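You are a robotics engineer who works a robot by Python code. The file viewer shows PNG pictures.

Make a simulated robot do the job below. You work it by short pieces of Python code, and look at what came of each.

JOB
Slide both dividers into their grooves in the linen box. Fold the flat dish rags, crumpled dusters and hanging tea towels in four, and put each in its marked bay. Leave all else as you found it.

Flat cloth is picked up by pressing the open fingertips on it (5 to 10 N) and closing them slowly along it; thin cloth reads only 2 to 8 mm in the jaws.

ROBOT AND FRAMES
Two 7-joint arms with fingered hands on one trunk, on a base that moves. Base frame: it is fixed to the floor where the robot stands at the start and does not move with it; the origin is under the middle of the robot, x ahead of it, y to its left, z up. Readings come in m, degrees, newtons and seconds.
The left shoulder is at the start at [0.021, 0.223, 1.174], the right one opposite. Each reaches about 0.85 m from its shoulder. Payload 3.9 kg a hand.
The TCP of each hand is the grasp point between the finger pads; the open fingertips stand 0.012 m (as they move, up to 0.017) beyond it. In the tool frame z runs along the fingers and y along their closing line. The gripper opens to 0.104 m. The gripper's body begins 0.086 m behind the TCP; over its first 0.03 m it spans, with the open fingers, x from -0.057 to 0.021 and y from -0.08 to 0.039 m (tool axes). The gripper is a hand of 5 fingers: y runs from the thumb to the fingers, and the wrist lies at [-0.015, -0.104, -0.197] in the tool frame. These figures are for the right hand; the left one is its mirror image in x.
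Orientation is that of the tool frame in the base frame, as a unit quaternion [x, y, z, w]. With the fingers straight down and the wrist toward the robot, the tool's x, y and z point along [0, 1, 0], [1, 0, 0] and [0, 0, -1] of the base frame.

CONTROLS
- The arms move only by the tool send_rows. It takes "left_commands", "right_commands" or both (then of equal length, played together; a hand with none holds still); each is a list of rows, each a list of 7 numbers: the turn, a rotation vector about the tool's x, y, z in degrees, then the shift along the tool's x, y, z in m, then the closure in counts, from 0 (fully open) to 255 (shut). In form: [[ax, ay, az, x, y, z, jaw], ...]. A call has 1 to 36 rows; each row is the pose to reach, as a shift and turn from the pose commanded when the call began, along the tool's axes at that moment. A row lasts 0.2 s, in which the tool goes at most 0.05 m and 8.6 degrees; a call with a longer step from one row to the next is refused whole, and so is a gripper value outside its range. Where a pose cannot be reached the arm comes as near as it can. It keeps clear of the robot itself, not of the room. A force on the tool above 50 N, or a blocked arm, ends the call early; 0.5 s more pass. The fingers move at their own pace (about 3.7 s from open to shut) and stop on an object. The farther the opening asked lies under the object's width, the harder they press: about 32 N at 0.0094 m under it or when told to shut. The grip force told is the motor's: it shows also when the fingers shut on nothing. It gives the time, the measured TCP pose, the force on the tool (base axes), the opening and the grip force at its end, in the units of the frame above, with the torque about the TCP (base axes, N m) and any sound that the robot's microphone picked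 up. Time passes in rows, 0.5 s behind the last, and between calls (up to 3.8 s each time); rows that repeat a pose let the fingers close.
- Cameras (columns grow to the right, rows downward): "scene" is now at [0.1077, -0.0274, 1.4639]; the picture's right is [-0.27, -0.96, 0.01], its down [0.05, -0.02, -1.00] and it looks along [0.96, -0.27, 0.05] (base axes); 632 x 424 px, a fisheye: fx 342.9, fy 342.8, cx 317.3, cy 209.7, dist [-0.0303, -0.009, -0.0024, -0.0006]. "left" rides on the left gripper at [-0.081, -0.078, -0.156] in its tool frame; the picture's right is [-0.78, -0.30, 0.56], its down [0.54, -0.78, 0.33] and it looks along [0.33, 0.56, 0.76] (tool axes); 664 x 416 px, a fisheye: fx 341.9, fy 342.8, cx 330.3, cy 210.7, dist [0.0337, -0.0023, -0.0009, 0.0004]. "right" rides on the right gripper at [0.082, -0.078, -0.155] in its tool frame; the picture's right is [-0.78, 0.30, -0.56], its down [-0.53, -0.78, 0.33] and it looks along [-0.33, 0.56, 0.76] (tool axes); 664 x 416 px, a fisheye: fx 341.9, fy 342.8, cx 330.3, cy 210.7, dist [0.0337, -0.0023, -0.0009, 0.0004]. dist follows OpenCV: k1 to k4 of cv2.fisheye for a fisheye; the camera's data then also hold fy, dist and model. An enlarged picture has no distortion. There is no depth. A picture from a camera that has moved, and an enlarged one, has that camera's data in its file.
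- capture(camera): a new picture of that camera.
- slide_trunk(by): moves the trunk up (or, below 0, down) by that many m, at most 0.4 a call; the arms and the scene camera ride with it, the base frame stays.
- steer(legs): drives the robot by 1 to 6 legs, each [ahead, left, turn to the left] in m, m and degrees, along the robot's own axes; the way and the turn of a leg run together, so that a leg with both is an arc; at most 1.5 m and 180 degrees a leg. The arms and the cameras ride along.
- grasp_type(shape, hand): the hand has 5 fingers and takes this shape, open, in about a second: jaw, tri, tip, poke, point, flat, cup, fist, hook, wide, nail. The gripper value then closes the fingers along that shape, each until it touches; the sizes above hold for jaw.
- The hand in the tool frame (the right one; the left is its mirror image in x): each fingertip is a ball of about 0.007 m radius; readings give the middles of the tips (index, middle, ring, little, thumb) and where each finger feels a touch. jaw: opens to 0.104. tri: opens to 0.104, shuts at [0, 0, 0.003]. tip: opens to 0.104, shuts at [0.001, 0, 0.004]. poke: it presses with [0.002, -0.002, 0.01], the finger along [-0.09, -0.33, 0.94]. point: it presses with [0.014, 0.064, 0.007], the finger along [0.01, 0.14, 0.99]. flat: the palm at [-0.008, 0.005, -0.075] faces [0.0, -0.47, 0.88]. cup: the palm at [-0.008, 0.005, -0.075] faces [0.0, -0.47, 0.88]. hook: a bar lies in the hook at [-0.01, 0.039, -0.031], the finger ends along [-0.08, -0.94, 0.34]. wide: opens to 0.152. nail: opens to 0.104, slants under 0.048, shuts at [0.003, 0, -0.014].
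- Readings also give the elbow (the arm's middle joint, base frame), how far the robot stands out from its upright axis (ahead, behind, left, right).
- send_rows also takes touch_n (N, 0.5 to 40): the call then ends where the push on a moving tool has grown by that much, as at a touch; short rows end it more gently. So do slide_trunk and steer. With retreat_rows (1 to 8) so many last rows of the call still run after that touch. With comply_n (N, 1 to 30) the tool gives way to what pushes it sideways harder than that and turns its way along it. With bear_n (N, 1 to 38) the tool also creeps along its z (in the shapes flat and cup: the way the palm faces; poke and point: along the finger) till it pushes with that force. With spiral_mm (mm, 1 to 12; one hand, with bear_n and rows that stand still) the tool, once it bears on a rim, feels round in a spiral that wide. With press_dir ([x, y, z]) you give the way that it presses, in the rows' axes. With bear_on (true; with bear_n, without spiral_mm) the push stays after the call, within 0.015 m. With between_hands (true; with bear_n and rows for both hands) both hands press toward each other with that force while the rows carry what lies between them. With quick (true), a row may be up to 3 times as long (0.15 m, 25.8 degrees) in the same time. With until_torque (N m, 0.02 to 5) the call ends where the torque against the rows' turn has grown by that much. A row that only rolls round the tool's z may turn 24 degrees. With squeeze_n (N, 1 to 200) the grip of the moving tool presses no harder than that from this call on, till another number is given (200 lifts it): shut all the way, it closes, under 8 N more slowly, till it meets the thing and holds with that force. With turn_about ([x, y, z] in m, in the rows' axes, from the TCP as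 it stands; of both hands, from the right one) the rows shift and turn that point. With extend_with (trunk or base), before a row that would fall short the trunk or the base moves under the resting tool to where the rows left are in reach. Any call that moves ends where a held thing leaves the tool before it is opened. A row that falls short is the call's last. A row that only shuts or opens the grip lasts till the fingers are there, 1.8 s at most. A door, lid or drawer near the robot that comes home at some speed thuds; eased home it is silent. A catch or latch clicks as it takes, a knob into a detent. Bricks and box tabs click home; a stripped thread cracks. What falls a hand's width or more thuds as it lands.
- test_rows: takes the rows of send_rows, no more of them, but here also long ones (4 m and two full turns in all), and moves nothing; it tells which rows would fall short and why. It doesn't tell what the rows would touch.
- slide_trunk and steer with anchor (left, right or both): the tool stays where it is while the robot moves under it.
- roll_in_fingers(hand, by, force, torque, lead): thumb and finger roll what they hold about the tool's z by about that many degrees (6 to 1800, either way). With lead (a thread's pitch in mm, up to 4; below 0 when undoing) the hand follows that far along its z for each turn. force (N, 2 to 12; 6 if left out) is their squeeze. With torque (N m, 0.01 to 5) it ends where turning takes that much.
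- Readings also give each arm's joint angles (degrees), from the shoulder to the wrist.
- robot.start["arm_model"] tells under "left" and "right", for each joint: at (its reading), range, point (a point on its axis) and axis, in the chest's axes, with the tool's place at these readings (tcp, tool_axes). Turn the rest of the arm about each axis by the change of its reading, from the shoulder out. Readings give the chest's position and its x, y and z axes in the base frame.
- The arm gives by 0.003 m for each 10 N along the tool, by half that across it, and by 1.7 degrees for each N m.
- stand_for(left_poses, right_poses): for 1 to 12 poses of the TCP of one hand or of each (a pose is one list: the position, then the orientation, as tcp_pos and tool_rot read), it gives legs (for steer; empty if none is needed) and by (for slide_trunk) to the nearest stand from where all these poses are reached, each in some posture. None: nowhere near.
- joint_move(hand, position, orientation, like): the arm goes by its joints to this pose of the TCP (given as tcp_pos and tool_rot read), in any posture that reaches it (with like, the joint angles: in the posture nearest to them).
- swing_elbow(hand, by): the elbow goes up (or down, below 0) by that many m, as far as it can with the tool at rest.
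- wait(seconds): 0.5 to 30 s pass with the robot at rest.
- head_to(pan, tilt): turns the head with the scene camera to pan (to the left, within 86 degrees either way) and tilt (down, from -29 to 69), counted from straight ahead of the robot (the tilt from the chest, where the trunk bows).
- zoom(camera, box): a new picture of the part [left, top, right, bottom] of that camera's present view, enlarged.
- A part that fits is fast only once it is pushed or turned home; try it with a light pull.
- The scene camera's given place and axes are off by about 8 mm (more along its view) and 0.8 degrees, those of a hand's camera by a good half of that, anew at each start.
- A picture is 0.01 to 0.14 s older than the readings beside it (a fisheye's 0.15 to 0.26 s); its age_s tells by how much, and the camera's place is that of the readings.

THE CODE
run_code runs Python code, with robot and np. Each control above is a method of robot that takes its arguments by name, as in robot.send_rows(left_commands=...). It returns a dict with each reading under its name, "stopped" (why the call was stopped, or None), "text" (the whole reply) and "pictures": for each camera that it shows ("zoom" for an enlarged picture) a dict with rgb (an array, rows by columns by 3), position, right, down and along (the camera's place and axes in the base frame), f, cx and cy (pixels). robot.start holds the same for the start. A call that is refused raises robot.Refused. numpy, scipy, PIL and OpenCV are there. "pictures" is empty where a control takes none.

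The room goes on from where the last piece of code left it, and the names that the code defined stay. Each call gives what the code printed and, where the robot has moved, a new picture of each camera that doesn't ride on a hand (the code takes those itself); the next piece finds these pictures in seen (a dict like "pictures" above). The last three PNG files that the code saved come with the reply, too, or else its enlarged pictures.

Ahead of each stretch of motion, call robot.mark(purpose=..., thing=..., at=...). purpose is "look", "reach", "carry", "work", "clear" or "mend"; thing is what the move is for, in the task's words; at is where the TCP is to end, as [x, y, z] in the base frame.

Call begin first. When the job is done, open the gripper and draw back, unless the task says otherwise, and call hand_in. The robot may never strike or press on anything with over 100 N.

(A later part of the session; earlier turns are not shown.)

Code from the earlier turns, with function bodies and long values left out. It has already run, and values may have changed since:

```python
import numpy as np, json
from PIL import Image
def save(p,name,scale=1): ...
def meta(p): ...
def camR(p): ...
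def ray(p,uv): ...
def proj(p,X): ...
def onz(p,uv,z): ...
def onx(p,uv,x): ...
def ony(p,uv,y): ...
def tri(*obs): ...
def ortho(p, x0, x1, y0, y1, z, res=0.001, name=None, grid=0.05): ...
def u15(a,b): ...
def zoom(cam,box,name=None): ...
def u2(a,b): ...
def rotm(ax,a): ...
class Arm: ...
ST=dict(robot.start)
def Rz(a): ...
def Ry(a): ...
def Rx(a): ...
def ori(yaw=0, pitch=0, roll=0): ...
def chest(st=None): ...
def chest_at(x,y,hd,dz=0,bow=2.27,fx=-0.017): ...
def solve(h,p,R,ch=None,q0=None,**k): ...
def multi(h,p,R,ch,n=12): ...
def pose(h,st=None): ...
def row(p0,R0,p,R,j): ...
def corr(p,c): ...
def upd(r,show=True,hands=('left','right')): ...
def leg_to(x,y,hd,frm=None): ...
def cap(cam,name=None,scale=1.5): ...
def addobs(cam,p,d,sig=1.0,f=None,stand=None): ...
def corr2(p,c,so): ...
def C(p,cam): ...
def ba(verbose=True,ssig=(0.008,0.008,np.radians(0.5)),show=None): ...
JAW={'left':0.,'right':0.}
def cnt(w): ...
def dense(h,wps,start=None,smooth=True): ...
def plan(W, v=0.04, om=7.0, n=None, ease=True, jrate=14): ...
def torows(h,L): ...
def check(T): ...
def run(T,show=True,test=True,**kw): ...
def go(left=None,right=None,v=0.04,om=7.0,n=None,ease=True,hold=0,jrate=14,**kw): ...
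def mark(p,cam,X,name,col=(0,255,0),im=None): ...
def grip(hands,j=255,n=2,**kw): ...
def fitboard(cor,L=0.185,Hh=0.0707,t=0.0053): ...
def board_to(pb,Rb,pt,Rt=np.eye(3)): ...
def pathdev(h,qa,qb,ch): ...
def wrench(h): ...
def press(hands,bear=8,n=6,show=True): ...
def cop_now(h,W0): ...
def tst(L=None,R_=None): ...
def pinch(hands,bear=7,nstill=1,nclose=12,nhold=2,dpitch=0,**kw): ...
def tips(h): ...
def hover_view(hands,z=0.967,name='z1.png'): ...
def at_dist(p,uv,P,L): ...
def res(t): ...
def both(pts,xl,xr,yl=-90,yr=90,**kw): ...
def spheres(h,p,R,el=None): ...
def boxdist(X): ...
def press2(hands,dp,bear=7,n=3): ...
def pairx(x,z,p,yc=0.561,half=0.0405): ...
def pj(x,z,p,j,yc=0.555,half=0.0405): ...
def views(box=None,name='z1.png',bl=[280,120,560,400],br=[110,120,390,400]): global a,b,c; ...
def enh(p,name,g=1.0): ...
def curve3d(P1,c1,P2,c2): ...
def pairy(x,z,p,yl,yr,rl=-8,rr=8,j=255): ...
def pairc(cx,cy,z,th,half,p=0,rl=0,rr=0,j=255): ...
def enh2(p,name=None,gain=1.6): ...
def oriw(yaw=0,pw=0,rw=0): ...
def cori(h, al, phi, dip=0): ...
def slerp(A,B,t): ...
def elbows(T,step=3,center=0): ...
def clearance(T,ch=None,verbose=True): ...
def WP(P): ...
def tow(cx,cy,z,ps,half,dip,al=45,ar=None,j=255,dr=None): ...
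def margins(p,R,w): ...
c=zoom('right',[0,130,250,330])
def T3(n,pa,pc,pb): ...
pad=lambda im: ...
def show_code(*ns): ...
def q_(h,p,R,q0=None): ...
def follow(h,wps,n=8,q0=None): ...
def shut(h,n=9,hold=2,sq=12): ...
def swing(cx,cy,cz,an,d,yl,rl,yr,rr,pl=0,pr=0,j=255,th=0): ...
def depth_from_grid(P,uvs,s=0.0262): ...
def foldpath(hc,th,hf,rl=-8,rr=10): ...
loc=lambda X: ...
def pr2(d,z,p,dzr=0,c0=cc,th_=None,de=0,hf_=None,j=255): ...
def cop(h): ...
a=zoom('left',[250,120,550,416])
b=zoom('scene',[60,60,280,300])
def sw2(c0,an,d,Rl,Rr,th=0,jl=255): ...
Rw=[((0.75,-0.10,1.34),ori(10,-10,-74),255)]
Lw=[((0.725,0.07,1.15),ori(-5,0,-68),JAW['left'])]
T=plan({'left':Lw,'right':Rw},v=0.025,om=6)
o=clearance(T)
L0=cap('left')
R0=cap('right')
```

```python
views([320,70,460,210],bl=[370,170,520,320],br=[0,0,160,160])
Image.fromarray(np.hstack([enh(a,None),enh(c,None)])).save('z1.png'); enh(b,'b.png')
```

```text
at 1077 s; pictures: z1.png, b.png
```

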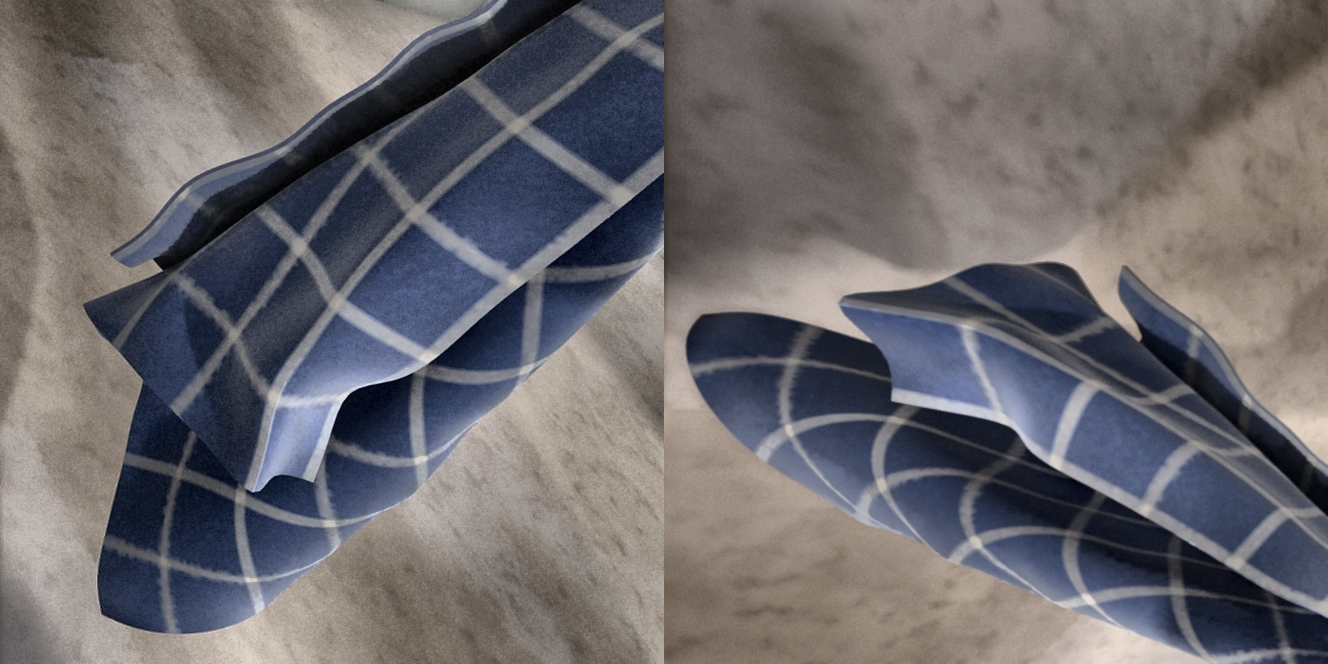

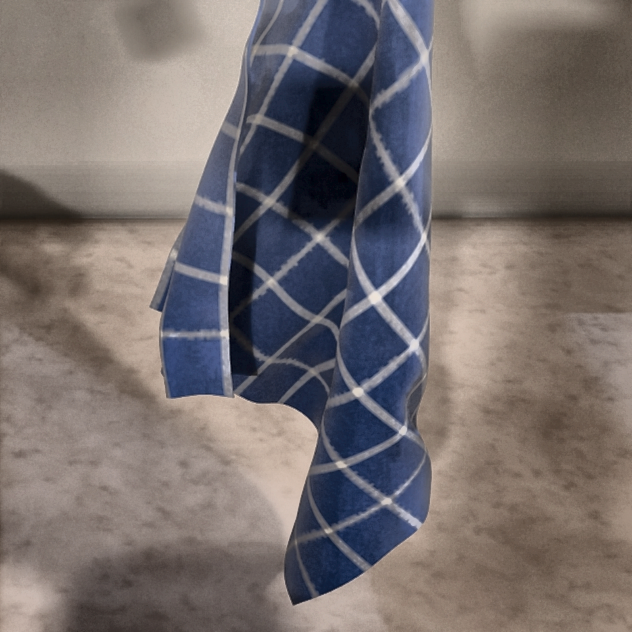

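```python
A_,C_,B_=C(a,'left'),C(c,'right'),C(b,'scene')
K=T3('tip',(315,482),(892-664,401),(232,397))
b1=T3('b1',(254,491),(841-664,301),(167,397))
e1=T3('e1',(338,402),(1000-664,415),(226,336))
n11=T3('n11',(274,399),(963-664,322),(163,335))
e2=T3('e2',(430,360),(1057-664,461),(225,283))
n21=T3('n21',(337,302),(1091-664,380),(176,269))
T3('e3',(515,283),(1148-664,512),(231,213))
n12=T3('n12',(233,334),(1020-664,318),None)
b2=T3('b2',(176,410),(945-664,281),None)
T3('b3',(108,342),(1060-664,264),None)
T3('other corner',(111,255),(1123-664,267),(151,308))
T3('bottom',(103,613),(700-664,316),(293,604))
print(tips('left')[[0,4]])
```

```text
tip [ 0.7098 -0.08    1.1219] [0.0019, 0.0026, 0.0015]
b1 [ 0.7106 -0.056   1.1217] [0.0018, 0.0024, 0.0014]
e1 [ 0.7214 -0.0768  1.1402] [0.0016, 0.0023, 0.002]
n11 [ 0.7234 -0.0537  1.1395] [0.0021, 0.0032, 0.0021]
e2 [ 0.7167 -0.0732  1.1652] [0.0013, 0.002, 0.0013]
n21 [ 0.7333 -0.0579  1.1617] [0.002, 0.0028, 0.0013]
e3 [ 0.7194 -0.0731  1.19  ] [0.0016, 0.0022, 0.0014]
n12 [ 0.7399 -0.0582  1.1339] [0.0047, 0.0047]
b2 [ 0.7374 -0.0621  1.108 ] [0.0024, 0.0024]
b3 [ 0.766  -0.0633  1.1011] [0.0014, 0.0014]
other corner [ 0.7766 -0.0559  1.1199] [0.0018, 0.0029, 0.0017]
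bottom [ 0.7203 -0.1214  1.0079] [0.0023, 0.0029, 0.0015]
[[0.7471 0.0649 1.1485]
 [0.7008 0.07   1.1492]]
at 1077 s; pictures: none, as the robot has not moved
```

```python
for (x,y,z) in ((0.74,-0.14,1.34),(0.70,-0.17,1.34),(0.72,-0.22,1.34)):
    for yw,pt,rl in ((10,-45,-74),(-5,-45,-70),(-5,-45,-90),(10,-60,-80),(-20,-30,-75)):
        print((x,y,z),(yw,pt,rl),follow('right',[((x,y,z),ori(yw,pt,rl))],n=14),tst(None,[((x,y,z),ori(yw,pt,rl))])[:25])
```

```text
(0.74, -0.14, 1.34) (10, -45, -74) ([128.0, -6.0, -104.0, 43.0, 70.0, -114.0, -35.0], np.float64(0.0001), [0.48, -0.17, 1.37]) every row is in reach
(0.74, -0.14, 1.34) (-5, -45, -70) ([122.0, -22.0, -128.0, 3.0, 85.0, -114.0, -44.0], np.float64(0.0198), [0.48, -0.08, 1.33]) right hand would fall sho
(0.74, -0.14, 1.34) (-5, -45, -90) ([128.0, -10.0, -116.0, 41.0, 71.0, -114.0, -36.0], np.float64(0.0001), [0.48, -0.14, 1.37]) every row is in reach
(0.74, -0.14, 1.34) (10, -60, -80) ([128.0, -11.0, -114.0, 35.0, 79.0, -114.0, -52.0], np.float64(0.0004), [0.47, -0.14, 1.37]) every row is in reach
(0.74, -0.14, 1.34) (-20, -30, -75) ([126.0, -17.0, -134.0, 20.0, 86.0, -114.0, -20.0], np.float64(0.0293), [0.48, -0.11, 1.35]) right hand would fall sho
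(0.7, -0.17, 1.34) (10, -45, -74) ([136.0, 4.0, -110.0, 63.0, 81.0, -114.0, -25.0], np.float64(0.0001), [0.46, -0.22, 1.41]) every row is in reach
(0.7, -0.17, 1.34) (-5, -45, -70) ([136.0, -9.0, -134.0, 39.0, 102.0, -114.0, -26.0], np.float64(0.0003), [0.45, -0.15, 1.4]) every row is in reach
(0.7, -0.17, 1.34) (-5, -45, -90) ([137.0, -2.0, -121.0, 63.0, 82.0, -114.0, -26.0], np.float64(0.0001), [0.45, -0.19, 1.41]) every row is in reach
(0.7, -0.17, 1.34) (10, -60, -80) ([137.0, 0.0, -118.0, 59.0, 89.0, -114.0, -41.0], np.float64(0.0001), [0.45, -0.2, 1.41]) every row is in reach
(0.7, -0.17, 1.34) (-20, -30, -75) ([135.0, -14.0, -145.0, 36.0, 102.0, -114.0, -13.0], np.float64(0.0004), [0.45, -0.13, 1.39]) every row is in reach
(0.72, -0.22, 1.34) (10, -45, -74) ([132.0, 11.0, -106.0, 64.0, 73.0, -114.0, -30.0], np.float64(0.0001), [0.47, -0.26, 1.39]) every row is in reach
(0.72, -0.22, 1.34) (-5, -45, -70) ([133.0, -2.0, -126.0, 39.0, 89.0, -114.0, -29.0], np.float64(0.0002), [0.47, -0.19, 1.39]) every row is in reach
(0.72, -0.22, 1.34) (-5, -45, -90) ([134.0, 6.0, -117.0, 64.0, 73.0, -114.0, -29.0], np.float64(0.0001), [0.46, -0.24, 1.4]) every row is in reach
(0.72, -0.22, 1.34) (10, -60, -80) ([134.0, 7.0, -113.0, 60.0, 80.0, -114.0, -45.0], np.float64(0.0001), [0.46, -0.24, 1.4]) every row is in reach
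(0.72, -0.22, 1.34) (-20, -30, -75) ([132.0, -6.0, -135.0, 37.0, 88.0, -114.0, -15.0], np.float64(0.0003), [0.47, -0.17, 1.38]) every row is in reach
at 1077 s; pictures: scene
```

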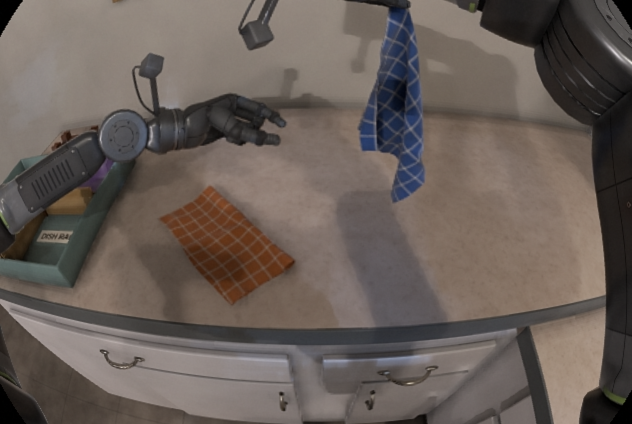

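```python
Rw=[((0.72,-0.16,1.34),ori(2,-48,-84),255)]
Lw=[((0.71,0.02,1.145),ori(-5,0,-68),JAW['left'])]
T=plan({'left':Lw,'right':Rw},v=0.025,om=6.5); o=clearance(T); elbows(T,8); assert o[:,0].min()>0.025
for h in T: T[h]+=[T[h][-1]]*8
r=run(T)
L0=cap('left'); R0=cap('right')
Image.fromarray(np.hstack([L0['rgb'],R0['rgb']]).astype(np.uint8)).save('z1.png')
```

```text
rows 8 hands 0.094 (row 0, spheres 11/11) box 0.141 (row 0) top 0.148 wall 0.337 ik 0.0001
left
   0 [0.724 0.067 1.15 ] [ 95.  54. -89. 103. 110. -21.  58.] [0.425 0.48  1.195] 0.0
   7 [0.71  0.02  1.145] [ 103.   49. -100.  107.   89.  -13.   84.] [0.444 0.461 1.225] 0.0
right
   0 [ 0.747 -0.104  1.34 ] [ 130.   -1. -103.   63.   58. -108.   -1.] [ 0.476 -0.191  1.383] 0.0
   7 [ 0.72 -0.16  1.34] [ 133.   -3. -115.   54.   78. -114.  -32.] [ 0.465 -0.186  1.395] 0.0001
t 1080.5 stopped: None base [0.1963, -0.0003, -0.1] chest [0.1756, 0.004, 1.1868]
  left [0.7107 0.0197 1.1445] ypr [ -5.1   0.1 -68.3] F [0.1, 0.2, 0.6] M [0.08, 0.03, -0.03] w 0.0332 g 0.1 q [103.3, 48.9, -101.5, 107.0, 90.4, -12.4, 82.5] el [0.442, 0.459, 1.228]
  right [ 0.7202 -0.1603  1.34  ] ypr [  1.8 -47.7 -84.1] F [-1.4, -0.7, -0.5] M [-0.04, -0.21, 0.15] w 0.0053 g 11.8 q [131.9, -2.1, -112.3, 54.1, 75.2, -115.5, -32.5] el [0.468, -0.191, 1.391]
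  | left_mean force: [0.13, 0.14, 0.7]
  | right_mean force: [-1.39, -0.78, -0.54]
  | left joints allow a turn about the tool's z of: [0.0, -160.0]
  | right joints allow a turn about the tool's z of: [90.0, -20.0]
at 1081 s; pictures: scene, z1.png
```

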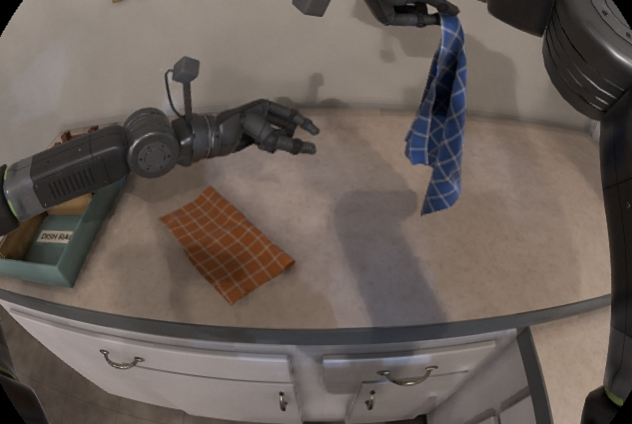

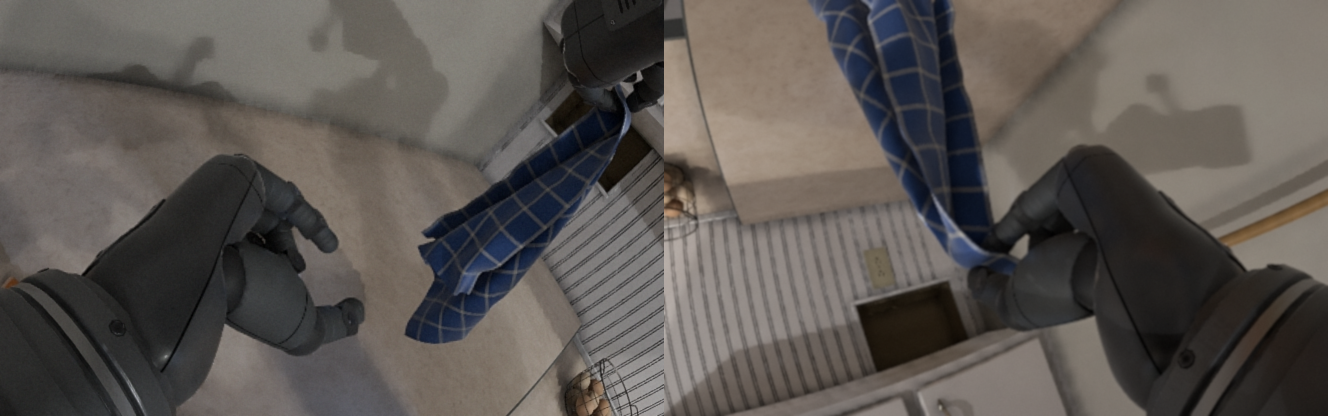

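```python
views([370,90,500,220],bl=[390,190,520,320],br=[130,0,310,180])
Image.fromarray(np.hstack([enh(a,None),enh(c,None)])).save('z1.png'); enh(b,'b.png')
```

```text
at 1082 s; pictures: z1.png, b.png
```

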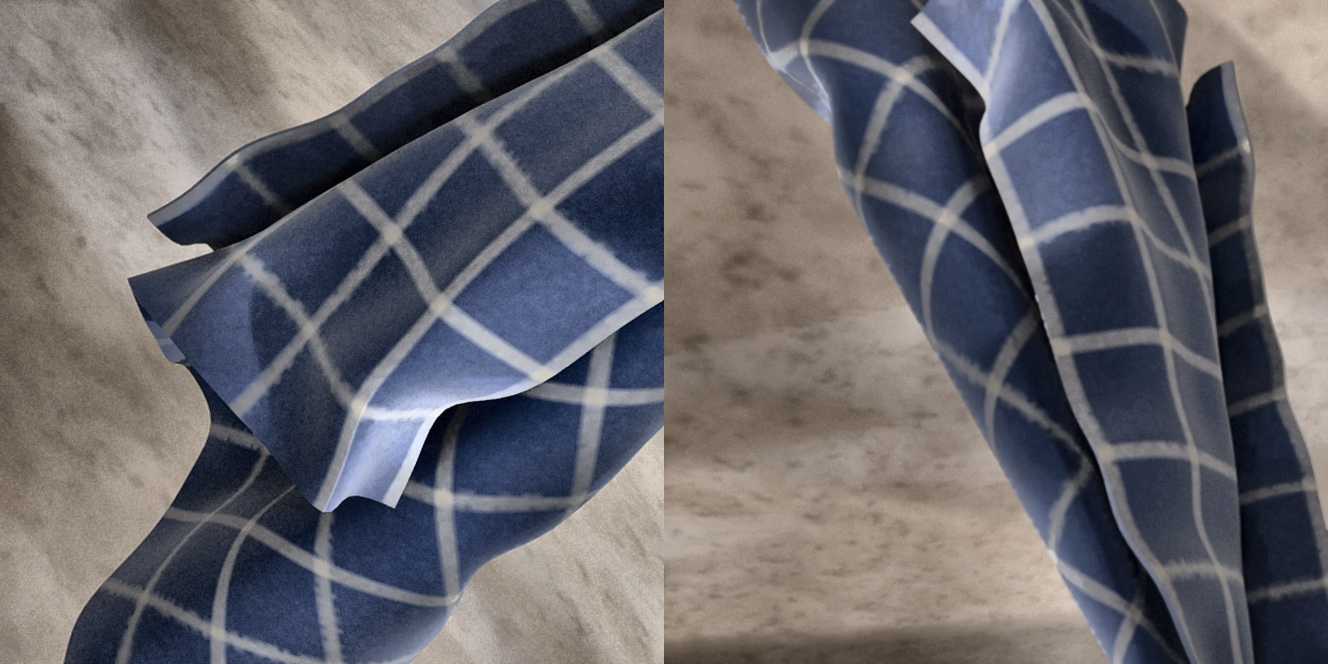

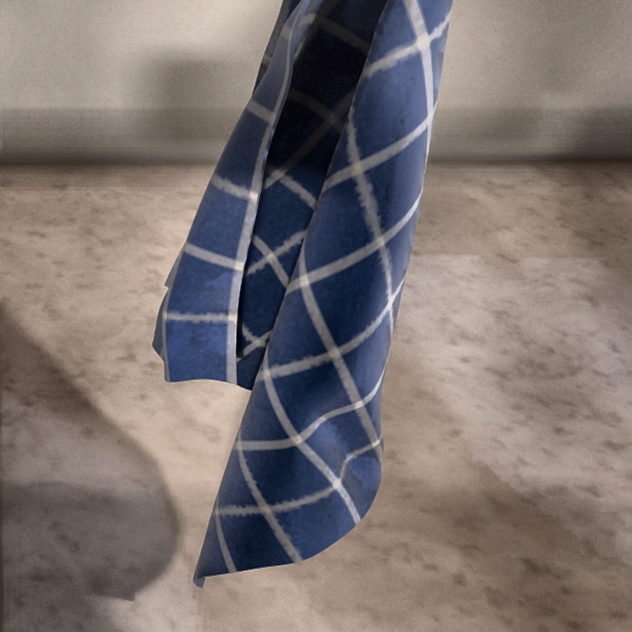

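```python
A_,C_,B_=C(a,'left'),C(c,'right'),C(b,'scene')
Kp=T3('Kp',(147,215),(1233-664,61),(165,287))
T3('k1',(233,160),(1249-664,147),None)
T3('k2',(335,115),(1251-664,220),None)
T3('k3',(443,52),(1268-664,312),None)
T3('kb',(180,245),(1197-664,80),None)
T3('kb2',(207,245),(1187-664,105),None)
T3('Bfold',(128,279),(1184-664,20),(153,345))
T3('Bn',(245,258),(1175-664,70),None)
T3('tip',(395,508),(912-664,23),(236,384))
def mixed(cx,cy,z,ps,hf,p,dip,al=50,rl=-8,j=255,dur=0,dzr=0):
    u_=np.array([np.cos(np.radians(ps)),np.sin(np.radians(ps)),0]); e_=np.array([-u_[1],u_[0],0]); c0=np.array([cx,cy,z])
    return (c0+hf*e_,ori(ps,p,rl),j),(c0-hf*e_+dur*u_+[0,0,dzr],Rz(ps)@cori('right',al,0,dip),j)
for ps,hc in ((-45,(0.66,-0.04)),(-30,(0.66,-0.04)),(45,(0.68,-0.16)),(35,(0.66,-0.16)),(0,(0.6,-0.1))):
    u_=np.array([np.cos(np.radians(ps)),np.sin(np.radians(ps))]); s0=np.array(hc)-0.04*u_
    Pq=[mixed(0.70,-0.08,1.25,ps/2,0.1,10,60)]+[mixed(*(s0+d*u_),z,ps,0.103,p,dp) for d,z,p,dp in ((0,1.22,8,65),(0.1,1.17,0,60),(0.188,1.098,0,65),(0.13,1.068,12,78),(0.06,1.0,26,88))]
    W=WP(Pq); print(ps,tst(W['left'],W['right'])[:260]); 
    print('   ',follow('right',[w[:2] for w in W['right']]),follow('left',[w[:2] for w in W['left']]))
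```

```text
Kp [ 0.7572 -0.1405  1.1152] [0.0017, 0.0023, 0.0008]
k1 [ 0.7573 -0.1484  1.1365] [0.0015, 0.0015]
k2 [ 0.7509 -0.1511  1.1608] [0.0016, 0.0016]
k3 [ 0.7494 -0.1571  1.1854] [0.0008, 0.0008]
kb [ 0.7505 -0.1503  1.1121] [0.0016, 0.0016]
kb2 [ 0.7485 -0.1559  1.1151] [0.0015, 0.0015]
Bfold [ 0.7477 -0.1406  1.0988] [0.0037, 0.0031, 0.0047]
Bn [ 0.7339 -0.1376  1.1311] [0.0018, 0.0018]
tip [ 0.6768 -0.1479  1.1247] [0.0021, 0.0026, 0.0013]
-45 right hand would fall short: row 1, 2 (row 1: joint 7 at its end (1 is at the shoulder); short by 0.009 m and 15.0 degrees; another posture of the arm reaches the last pose; with extend_with the robot looks for a place from which the rows are in reach)
    ([93.0, 51.0, -87.0, 127.0, 84.0, -83.0, -148.0], np.float64(0.0489), [0.44, -0.46, 1.19]) ([95.0, 39.0, -105.0, 99.0, 65.0, -15.0, 36.0], np.float64(0.0), [0.48, 0.42, 1.2])
-30 right hand would fall short: row 1, 2, 4, 5, 6 (row 1: joint 7 at its end (1 is at the shoulder); short by 0.013 m and 23.0 degrees; another posture of the arm reaches the last pose; with extend_with the robot looks for a place from which the rows are in reach
    ([97.0, 53.0, -92.0, 120.0, 90.0, -77.0, -171.0], np.float64(0.0789), [0.42, -0.47, 1.21]) ([95.0, 43.0, -104.0, 111.0, 28.0, -33.0, 79.0], np.float64(0.0), [0.47, 0.43, 1.19])
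45 right hand would fall short: row 1, 4 (row 1: joint 3, 6 at its end (1 is at the shoulder); short by 0.075 m and 123.0 degrees; another posture of the arm reaches the last pose; with extend_with the robot looks for a place from which the rows are in reach)
    ([108.0, 22.0, -134.0, 42.0, 141.0, -84.0, 53.0], np.float64(0.0334), [0.51, -0.33, 1.26]) ([113.0, -22.0, -117.0, 90.0, 75.0, -108.0, 152.0], np.float64(0.0009), [0.49, 0.09, 1.29])
35 right hand would fall short: row 1 (row 1: joint 3, 6 at its end (1 is at the shoulder); short by 0.072 m and 125.0 degrees; another posture of the arm reaches the last pose; with extend_with the robot looks for a place from which the rows are in reach)
    ([77.0, 48.0, -62.0, 78.0, 90.0, -104.0, -171.0], np.float64(1.3499), [0.44, -0.45, 1.14]) ([124.0, -22.0, -123.0, 101.0, 77.0, -95.0, 155.0], np.float64(0.0001), [0.47, 0.09, 1.33])
0 right hand would fall short: row 1 (row 1: joint 3, 6 at its end (1 is at the shoulder); short by 0.067 m and 127.0 degrees; another posture of the arm reaches the last pose; with extend_with the robot looks for a place from which the rows are in reach)
    ([133.0, 52.0, -141.0, 111.0, 118.0, -57.0, 129.0], np.float64(0.0247), [0.38, -0.47, 1.32]) ([118.0, 11.0, -126.0, 132.0, 31.0, -85.0, 139.0], np.float64(0.0), [0.51, 0.27, 1.32])
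at 1082 s; pictures: scene
```

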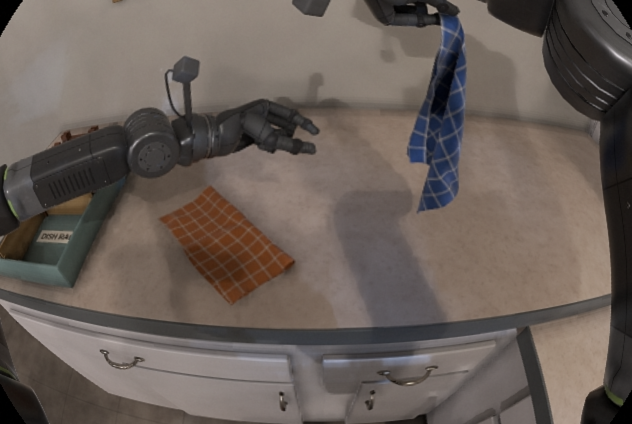

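```python
def mix2(cx,cy,z,hf,p,f,ps=-45,rl=-8,j=255,dur=0,dzr=0,al=55):
    # f: 0 = right hand in its hanging pose, 1 = in its laying pose
    u_=np.array([np.cos(np.radians(ps)),np.sin(np.radians(ps)),0]); e_=np.array([-u_[1],u_[0],0]); c0=np.array([cx,cy,z])
    Rr=slerp(ori(ps+180,0,-62),Rz(ps)@cori('right',al,0,105),f)
    return (c0+hf*e_,ori(ps,p,rl),j),(c0-hf*e_+dur*u_+[0,0,dzr],Rr,j)
hc=np.array([0.66,-0.05]); u_=np.array([0.7071,-0.7071]); s0=hc-0.04*u_
Pq=[(((0.72,-0.06,1.135),ori(-5,0,-70),255),((0.70,-0.09,1.34),ori(35,-25,-76),255)),(((0.72,0.0,1.2),ori(-25,0,-35),255),((0.62,-0.1,1.29),ori(90,-10,-68),255))]+[mix2(*(s0+d*u_),z,0.103,p,f) for d,z,p,f in ((0,1.22,0,0),(0.1,1.17,-4,0.05),(0.188,1.098,-5,0.2),(0.13,1.068,12,0.55),(0.06,1.0,26,1))]
W=WP(Pq); print(tst(W['left'],W['right'])[:300])
T=plan(W,v=0.03); o=clearance(T); elbows(T,9); print(o[:,4].round(3))
```

```text
left hand would fall short: row 5 (row 5: the arm is stretched; short by 0.01 m and 0.0 degrees; another posture of the arm reaches the last pose; with extend_with the robot looks for a place from which the rows are in reach)
rows 41 hands 0.058 (row 9, spheres 11/6) box 0.136 (row 6) top 0.012 wall 0.231 ik 0.3109
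left
   0 [0.712 0.01  1.143] [ 103.   47. -102.  107.   85.  -11.   88.] [0.45  0.454 1.228] 0.0
   9 [ 0.72  -0.046  1.152] [ 110.   36. -107.   99.   96.  -14.   79.] [0.482 0.402 1.267] 0.0
   18 [0.712 0.033 1.214] [118.  31. -92.  81. 116. -63.  20.] [0.479 0.377 1.312] 0.0
   27 [ 0.803 -0.048  1.144] [109.   2. -94.  40. 114. -69.  -4.] [0.529 0.218 1.282] 0.0
   36 [ 0.777 -0.021  1.046] [ 106.  -22.  -80.    3.  136. -114. -154.] [0.502 0.086 1.26 ] 0.1851
   40 [0.747 0.009 1.   ] [ 106.  -22.  -82.    3.  158. -114. -171.] [0.502 0.086 1.261] 0.3109
right
   0 [ 0.72  -0.153  1.34 ] [ 133.   -1. -112.   57.   75. -114.  -30.] [ 0.466 -0.192  1.395] 0.0001
   9 [ 0.676 -0.093  1.33 ] [138.  26. -94. 108.  69. -86. -10.] [ 0.425 -0.343  1.405] 0.0
   18 [ 0.581 -0.097  1.257] [115.  67. -77. 127. 120. -44. -78.] [ 0.347 -0.512  1.25 ] 0.0
   27 [ 0.658 -0.193  1.144] [  90.   67.  -74.   98.  146.  -68. -138.] [ 0.357 -0.514  1.187] 0.0
   36 [ 0.631 -0.167  1.046] [  89.   63.  -80.  110.  118.  -74. -162.] [ 0.381 -0.501  1.183] 0.0
   40 [ 0.601 -0.137  1.   ] [  89.   60.  -84.  122.   99.  -72. -162.] [ 0.396 -0.492  1.179] 0.0
[0.145 0.141 0.138 0.137 0.136 0.136 0.136 0.14  0.15  0.164 0.181 0.198 0.215 0.231 0.243 0.251 0.258 0.254 0.239 0.225 0.216 0.208 0.203 0.197
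 0.191 0.186 0.181 0.166 0.15  0.137 0.125 0.115 0.105 0.096 0.085 0.073 0.06  0.046 0.032 0.019 0.012]
at 1082 s; pictures: scene
```

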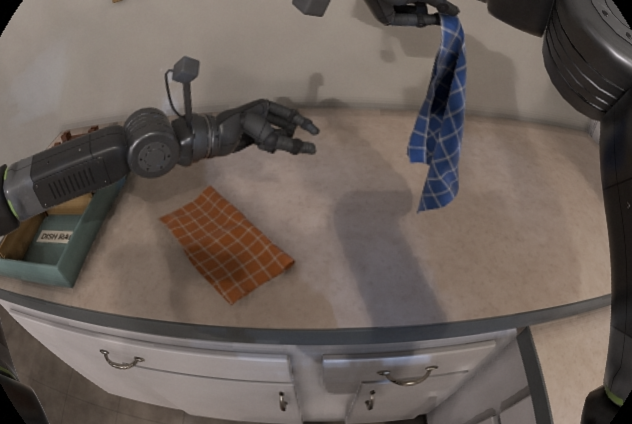

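```python
Rw=[((0.70,-0.105,1.34),ori(35,-28,-78),255)]
Lw=[((0.722,0.012,1.147),ori(-8,0,-70),cnt(0.024))]
T=plan({'left':Lw,'right':Rw},v=0.02,om=5); o=clearance(T); assert o[:,0].min()>0.025
for h in T: T[h]+=[T[h][-1]]*6
robot.mark(purpose='mend',thing='blue dish rag, take the second corner flat',at=[0.72,-0.09,1.135])
r=run(T)
L0=cap('left'); R0=cap('right')
Image.fromarray(np.hstack([L0['rgb'],R0['rgb']]).astype(np.uint8)).save('z1.png')
```

```text
rows 9 hands 0.115 (row 0, spheres 11/11) box 0.141 (row 8) top 0.147 wall 0.354 ik 0.0001
t 1085.4 stopped: None base [0.1963, -0.0003, -0.1] chest [0.1753, 0.0037, 1.1867]
  left [0.7214 0.012  1.1469] ypr [ -7.5  -0.  -69.5] F [0.1, -0.1, 0.7] M [0.09, 0.04, -0.02] w 0.0248 g 0.0 q [96.7, 47.0, -93.4, 102.2, 104.8, -16.1, 65.2] el [0.453, 0.45, 1.205]
  right [ 0.6996 -0.1055  1.34  ] ypr [ 35.2 -28.2 -77.7] F [-1.8, -0.8, -0.3] M [0.02, -0.19, 0.17] w 0.0053 g 12.3 q [139.9, 12.6, -102.5, 90.8, 72.5, -96.8, -14.0] el [0.432, -0.274, 1.425]
  | left_mean force: [-0.06, -0.08, 0.67]
  | right_mean force: [-1.89, -0.75, -0.37]
  | left joints allow a turn about the tool's z of: [140.0, -150.0]
  | right joints allow a turn about the tool's z of: [110.0, -80.0]
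at 1086 s; pictures: scene, z1.png
```

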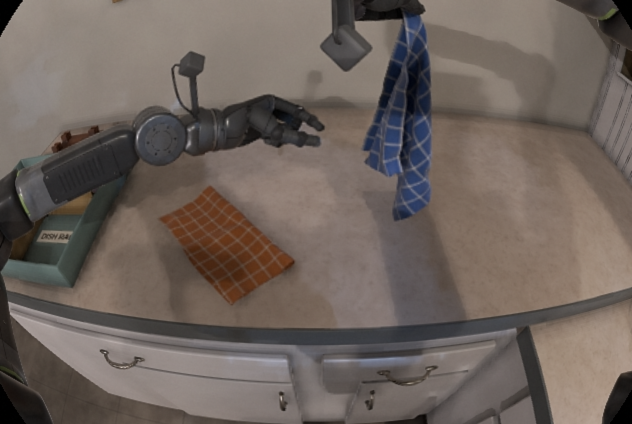

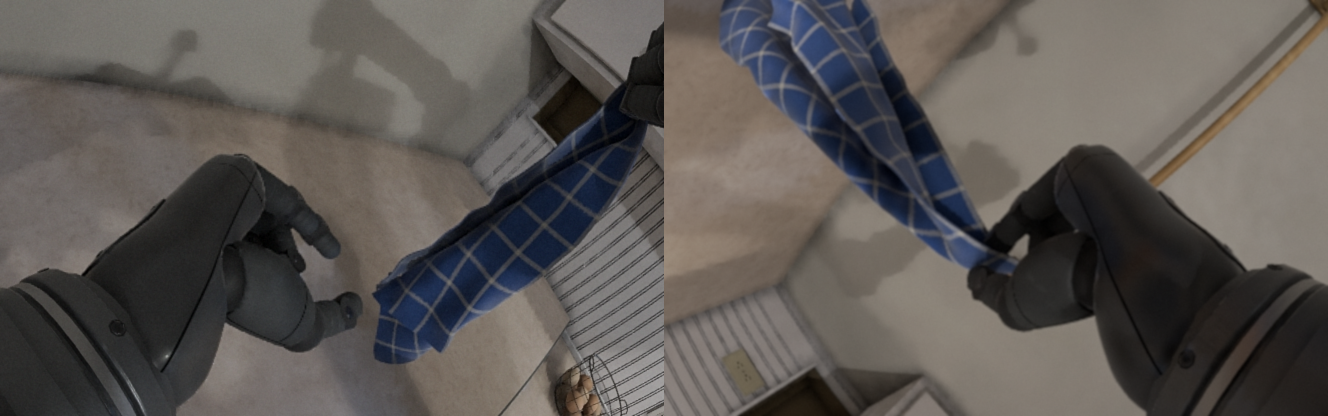

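```python
views([335,90,465,220],bl=[355,210,485,340],br=[110,0,270,160])
Image.fromarray(np.hstack([enh(a,None),enh(c,None)])).save('z1.png'); enh(b,'b.png')
```

```text
at 1087 s; pictures: z1.png, b.png
```

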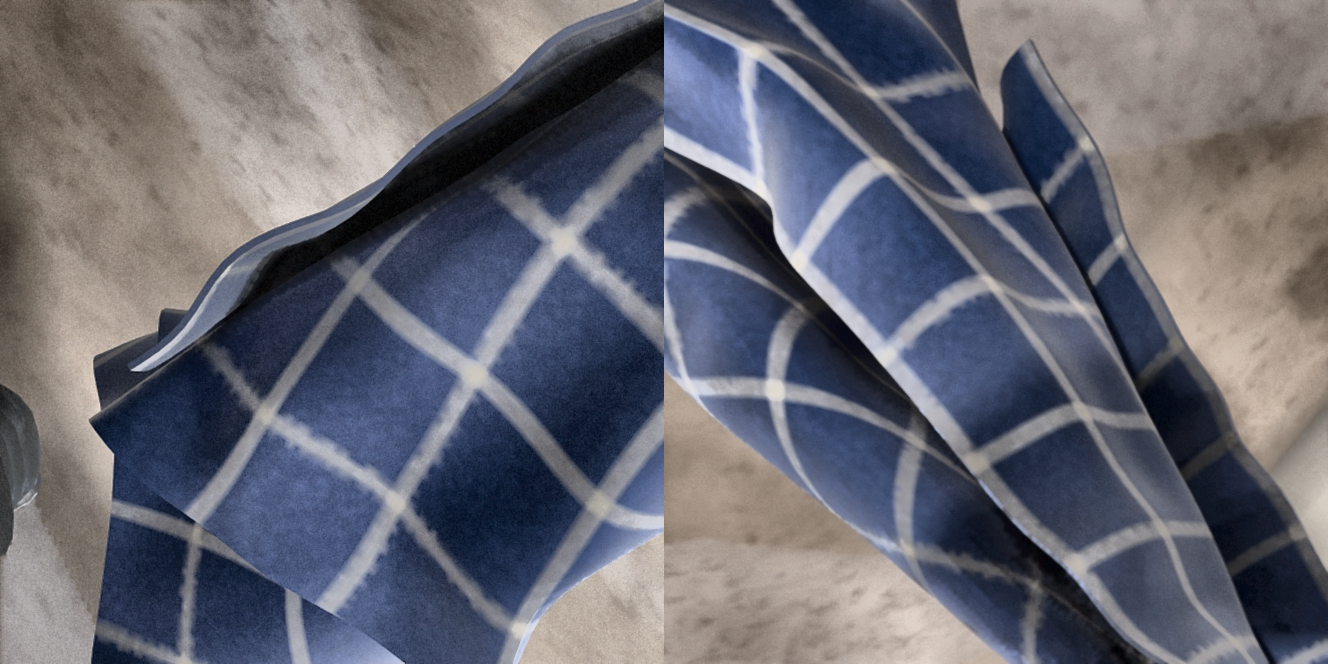

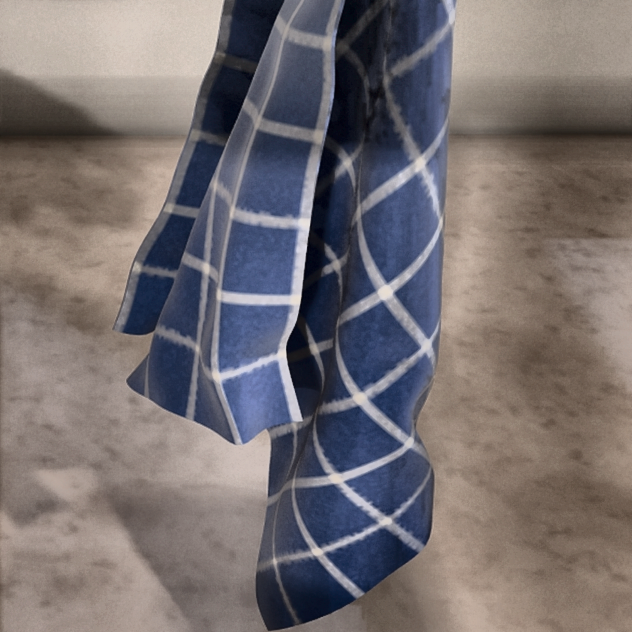

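```python
A_,C_,B_=C(a,'left'),C(c,'right'),C(b,'scene')
Kp=T3('Kp',(130,370),(1031-664,40),(114,329))
k1=T3('k1',(228,266),(1088-664,143),(137,265))
k2=T3('k2',(333,208),(1124-664,240),(168,207))
k3=T3('k3',(416,145),(1178-664,340),(195,132))
T3('k1in',None,(1047-664,190),(176,273))
T3('kb',None,(1003-664,90),(140,334))
T3('Bn12',(395,503),(875-664,92),(198,345))
T3('Bn13',(266,417),(965-664,77),(158,332))
T3('Bn22',(474,374),(985-664,203),(208,270))
T3('Bfold low',(90,421),None,(127,381))
print(curve3d(A_,[(130,390),(205,338),(270,295),(335,252)],B_,[(127,381),(150,350),(160,320),(178,270),(200,210),(225,150)]))
```

```text
Kp [ 0.7155 -0.0574  1.1168] [0.0009, 0.0026, 0.0022]
k1 [ 0.7206 -0.0639  1.1394] [0.0012, 0.0031, 0.0021]
k2 [ 0.7209 -0.0719  1.1596] [0.002, 0.0022, 0.0034]
k3 [ 0.7245 -0.0779  1.1805] [0.0076, 0.002, 0.0069]
k1in [ 0.7054 -0.0745  1.1482] [0.0006, 0.0006]
kb [ 0.7059 -0.0664  1.1243] [0.002, 0.002]
Bn12 [ 0.6789 -0.0794  1.1347] [0.0011, 0.0027, 0.0026]
Bn13 [ 0.6989 -0.0698  1.127 ] [0.001, 0.0027, 0.002]
Bn22 [ 0.6891 -0.081   1.1575] [0.0006, 0.0019, 0.0015]
Bfold low [ 0.7154 -0.0634  1.0974] [0.0001, 0.0001]
[([0.7167, -0.0682, 1.1052], 0.0), ([0.7172, -0.0728, 1.1218], 0.0), ([0.717, -0.0756, 1.136], 0.0), ([0.7168, -0.0782, 1.1495], 0.0001)]
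at 1087 s; pictures: none, as the robot has not moved
```

```python
Rl=ori(-4,0,-72); j=cnt(0.016)
Lw=[((0.7195,-0.035,1.144),ori(-5,0,-71),j),((0.7225,-0.062,1.141),Rl,j),((0.729,-0.082,1.140),Rl,j)]
T=plan({'left':Lw},v=0.011); o=clearance(T); assert o[:,0].min()>0.025
T['left']+=[T['left'][-1]]*3
r=run(T)
views([335,90,465,220],bl=[290,200,440,350],br=[130,0,290,160])
Image.fromarray(np.hstack([enh(a,None),enh(c,None)])).save('z1.png'); enh(b,'b.png')
```

```text
rows 11 hands 0.060 (row 10, spheres 11/6) box 0.126 (row 8) top 0.138 wall 0.350 ik 0.0000
t 1089.8 stopped: None base [0.1962, -0.0003, -0.1] chest [0.1755, 0.0032, 1.1865]
  left [ 0.729  -0.0827  1.1404] ypr [ -4.2   0.2 -72.1] F [0.1, 0.1, 0.5] M [0.07, 0.03, -0.03] w 0.0157 g 0.0 q [89.2, 33.1, -86.3, 99.9, 54.9, -20.1, 113.3] el [0.5, 0.386, 1.174]
  | left_mean force: [0.05, 0.14, 0.5]
  | right_mean force: [-1.98, -0.75, -0.38]
  | left joints allow a turn about the tool's z of: [140.0, -150.0]
at 1091 s; pictures: scene, z1.png, b.png
```

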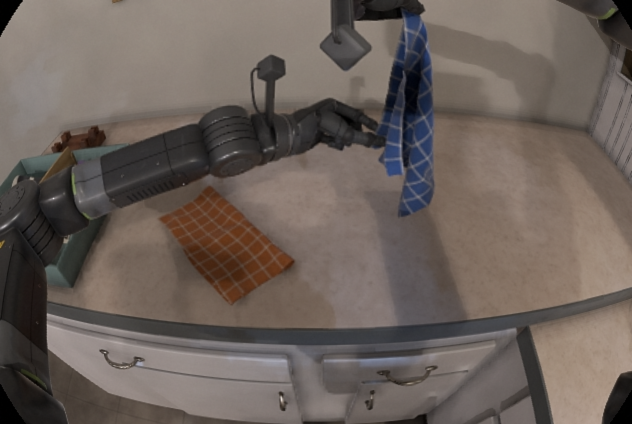

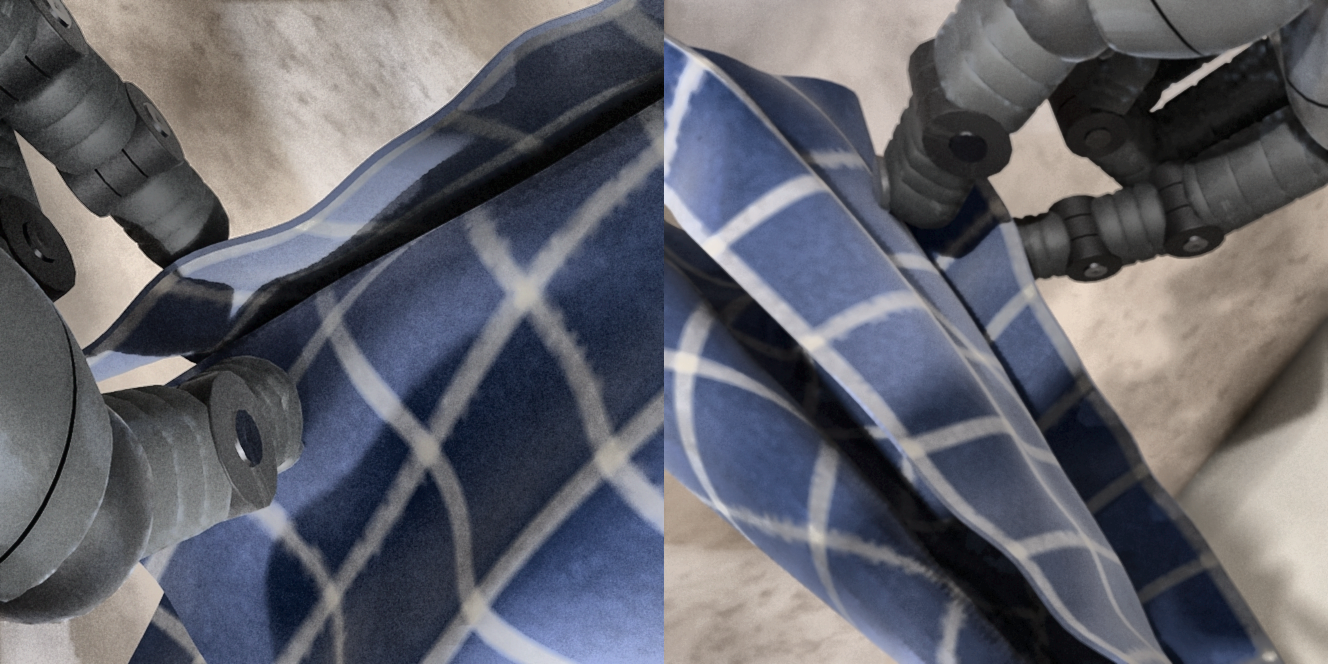

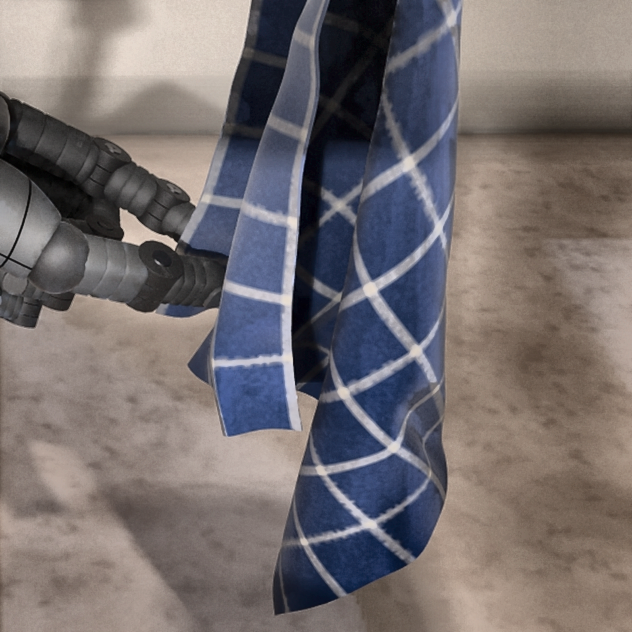

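```python
A_,C_,B_=C(a,'left'),C(c,'right'),C(b,'scene')
k1=T3('k1',(177,272),(1007-664,224),(178,252))
k2=T3('k2',(306,227),(1033-664,287),(201,200))
T3('Kp',None,None,(156,313)) if False else None
T3('k1in',(238,297),(942-664,262),None)
print(curve3d(A_,[(88,353)],B_,[(156,313),(165,280)]))
print(tips('left')[[0,4]],pose('left')[0])
```

```text
k1 [ 0.7334 -0.0822  1.1389] [0.0012, 0.0027, 0.0026]
k2 [ 0.7265 -0.0854  1.1615] [0.0011, 0.0026, 0.0019]
k1in [ 0.7359 -0.1051  1.127 ] [0.0011, 0.0011]
[([0.7304, -0.0751, 1.1241], 0.0)]
[[ 0.742  -0.087   1.1392]
 [ 0.7135 -0.0841  1.1395]] [ 0.729  -0.0827  1.1404]
at 1091 s; pictures: none, as the robot has not moved
```

```python
j=cnt(0.019)
r=go(left=[((0.737,-0.100,1.141),ori(-16,0,-72),j)],v=0.008,hold=3)
views([345,90,475,220],bl=[290,200,440,350],br=[110,0,270,160])
Image.fromarray(np.hstack([enh(a,None),enh(c,None)])).save('z1.png'); enh(b,'b.png'); print(tips('left')[[0,4]])
```

```text
t 1092.8 stopped: None base [0.1962, -0.0003, -0.1] chest [0.1756, 0.0031, 1.1872]
  left [ 0.7367 -0.1003  1.1417] ypr [-16.   -0.3 -72. ] F [0.2, -0.1, 0.3] M [0.04, 0.02, -0.05] w 0.0184 g 0.1 q [87.7, 27.8, -83.2, 86.5, 111.1, -21.2, 53.2] el [0.513, 0.36, 1.168]
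  | left_mean force: [0.36, -0.06, 0.45]
  | right_mean force: [-2.03, -0.79, -0.34]
  | left joints allow a turn about the tool's z of: [100.0, -110.0]
[[ 0.7509 -0.1087  1.141 ]
 [ 0.7198 -0.0983  1.1407]]
at 1094 s; pictures: scene, z1.png, b.png
```

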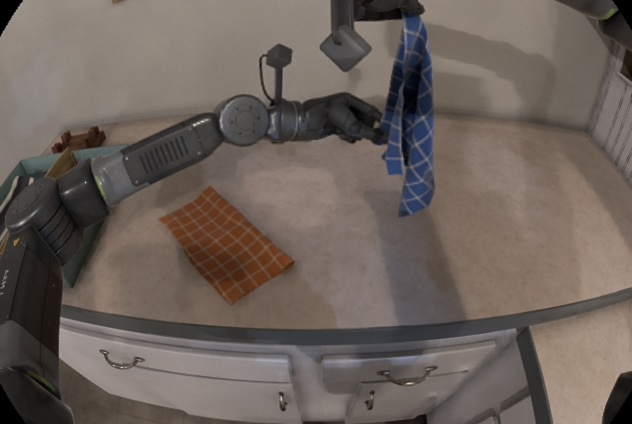

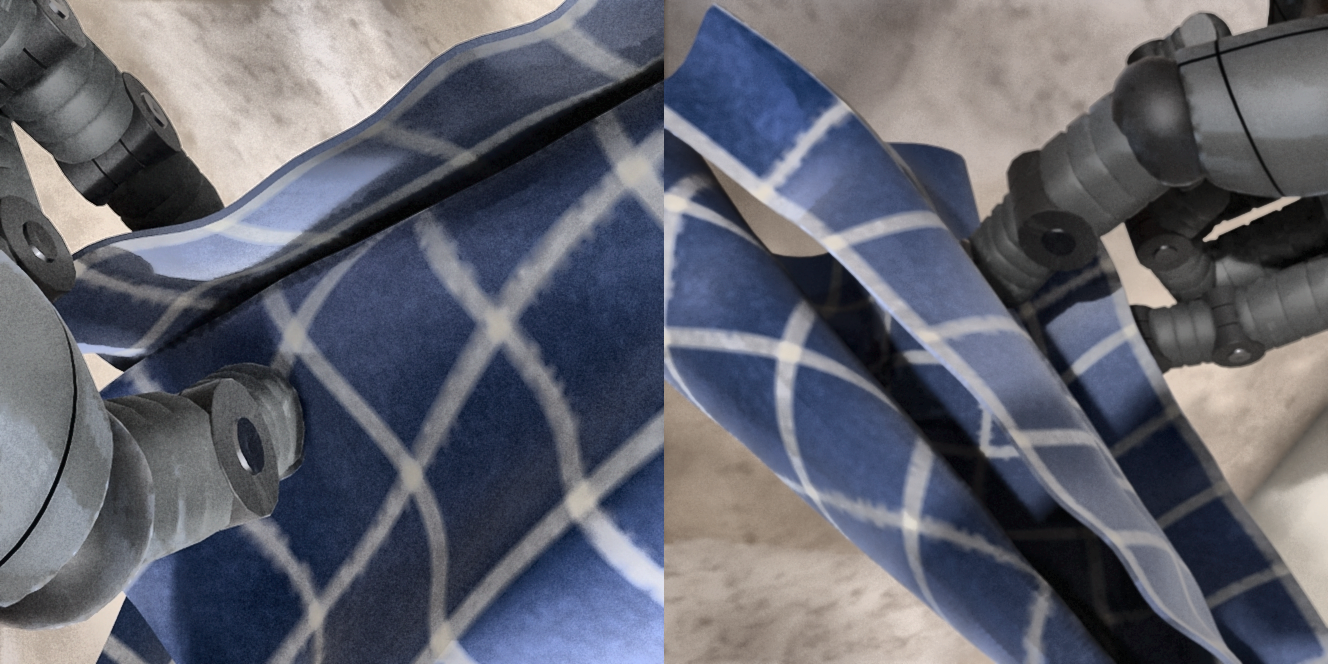

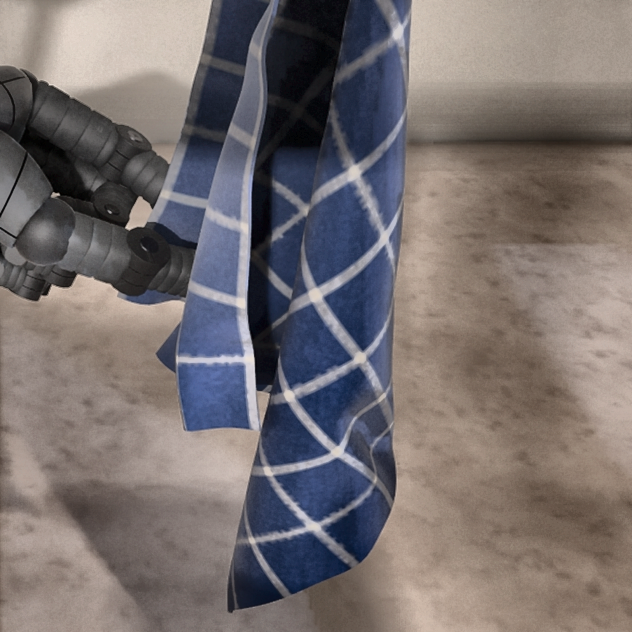

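```python
A_,C_,B_=C(a,'left'),C(c,'right'),C(b,'scene')
k1=T3('k1',(75,268),(1108-664,262),None); k2=T3('k2',(212,222),(1137-664,325),(165,194)); T3('n11',(195,300),(1030-664,305),None)
js=list(np.linspace(JAW['left'],255,6)[1:])+[255]*3
r=upd(robot.send_rows(left_commands=[[0,0,0,0,0.0,-0.003*min(1,(i+1)/4),float(x)] for i,x in enumerate(js)],squeeze_n=12),True,['left']); JAW['left']=255
views([345,90,475,220],bl=[290,200,440,350],br=[110,0,270,160])
Image.fromarray(np.hstack([enh(a,None),enh(c,None)])).save('z1.png'); enh(b,'b.png'); print(ST['left_fingertips'][0],ST['left_fingertips'][4])
```

```text
k1 [ 0.7484 -0.0891  1.1336] [0.0015, 0.0015]
k2 [ 0.7396 -0.0899  1.1595] [0.0009, 0.0018, 0.001]
n11 [ 0.7392 -0.1105  1.1306] [0.0019, 0.0019]
t 1096.0 stopped: None base [0.1962, -0.0003, -0.1] chest [0.1755, 0.0029, 1.1872]
  left [ 0.7377 -0.0975  1.1421] ypr [-16.   -0.3 -72. ] F [-0.2, 0.3, 0.4] M [0.05, 0.02, -0.07] w 0.0067 g 12.4 q [87.4, 28.1, -82.7, 86.5, 111.4, -21.6, 52.7] el [0.513, 0.361, 1.166]
  | left_mean force: [0.11, 0.05, 0.58]
  | right_mean force: [-1.98, -0.8, -0.33]
  | left joints allow a turn about the tool's z of: [100.0, -110.0]
[-0.0028, 0.0067, 0.0031] [-0.0012, -0.0063, 0.0018]
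at 1097 s; pictures: scene, z1.png, b.png
```

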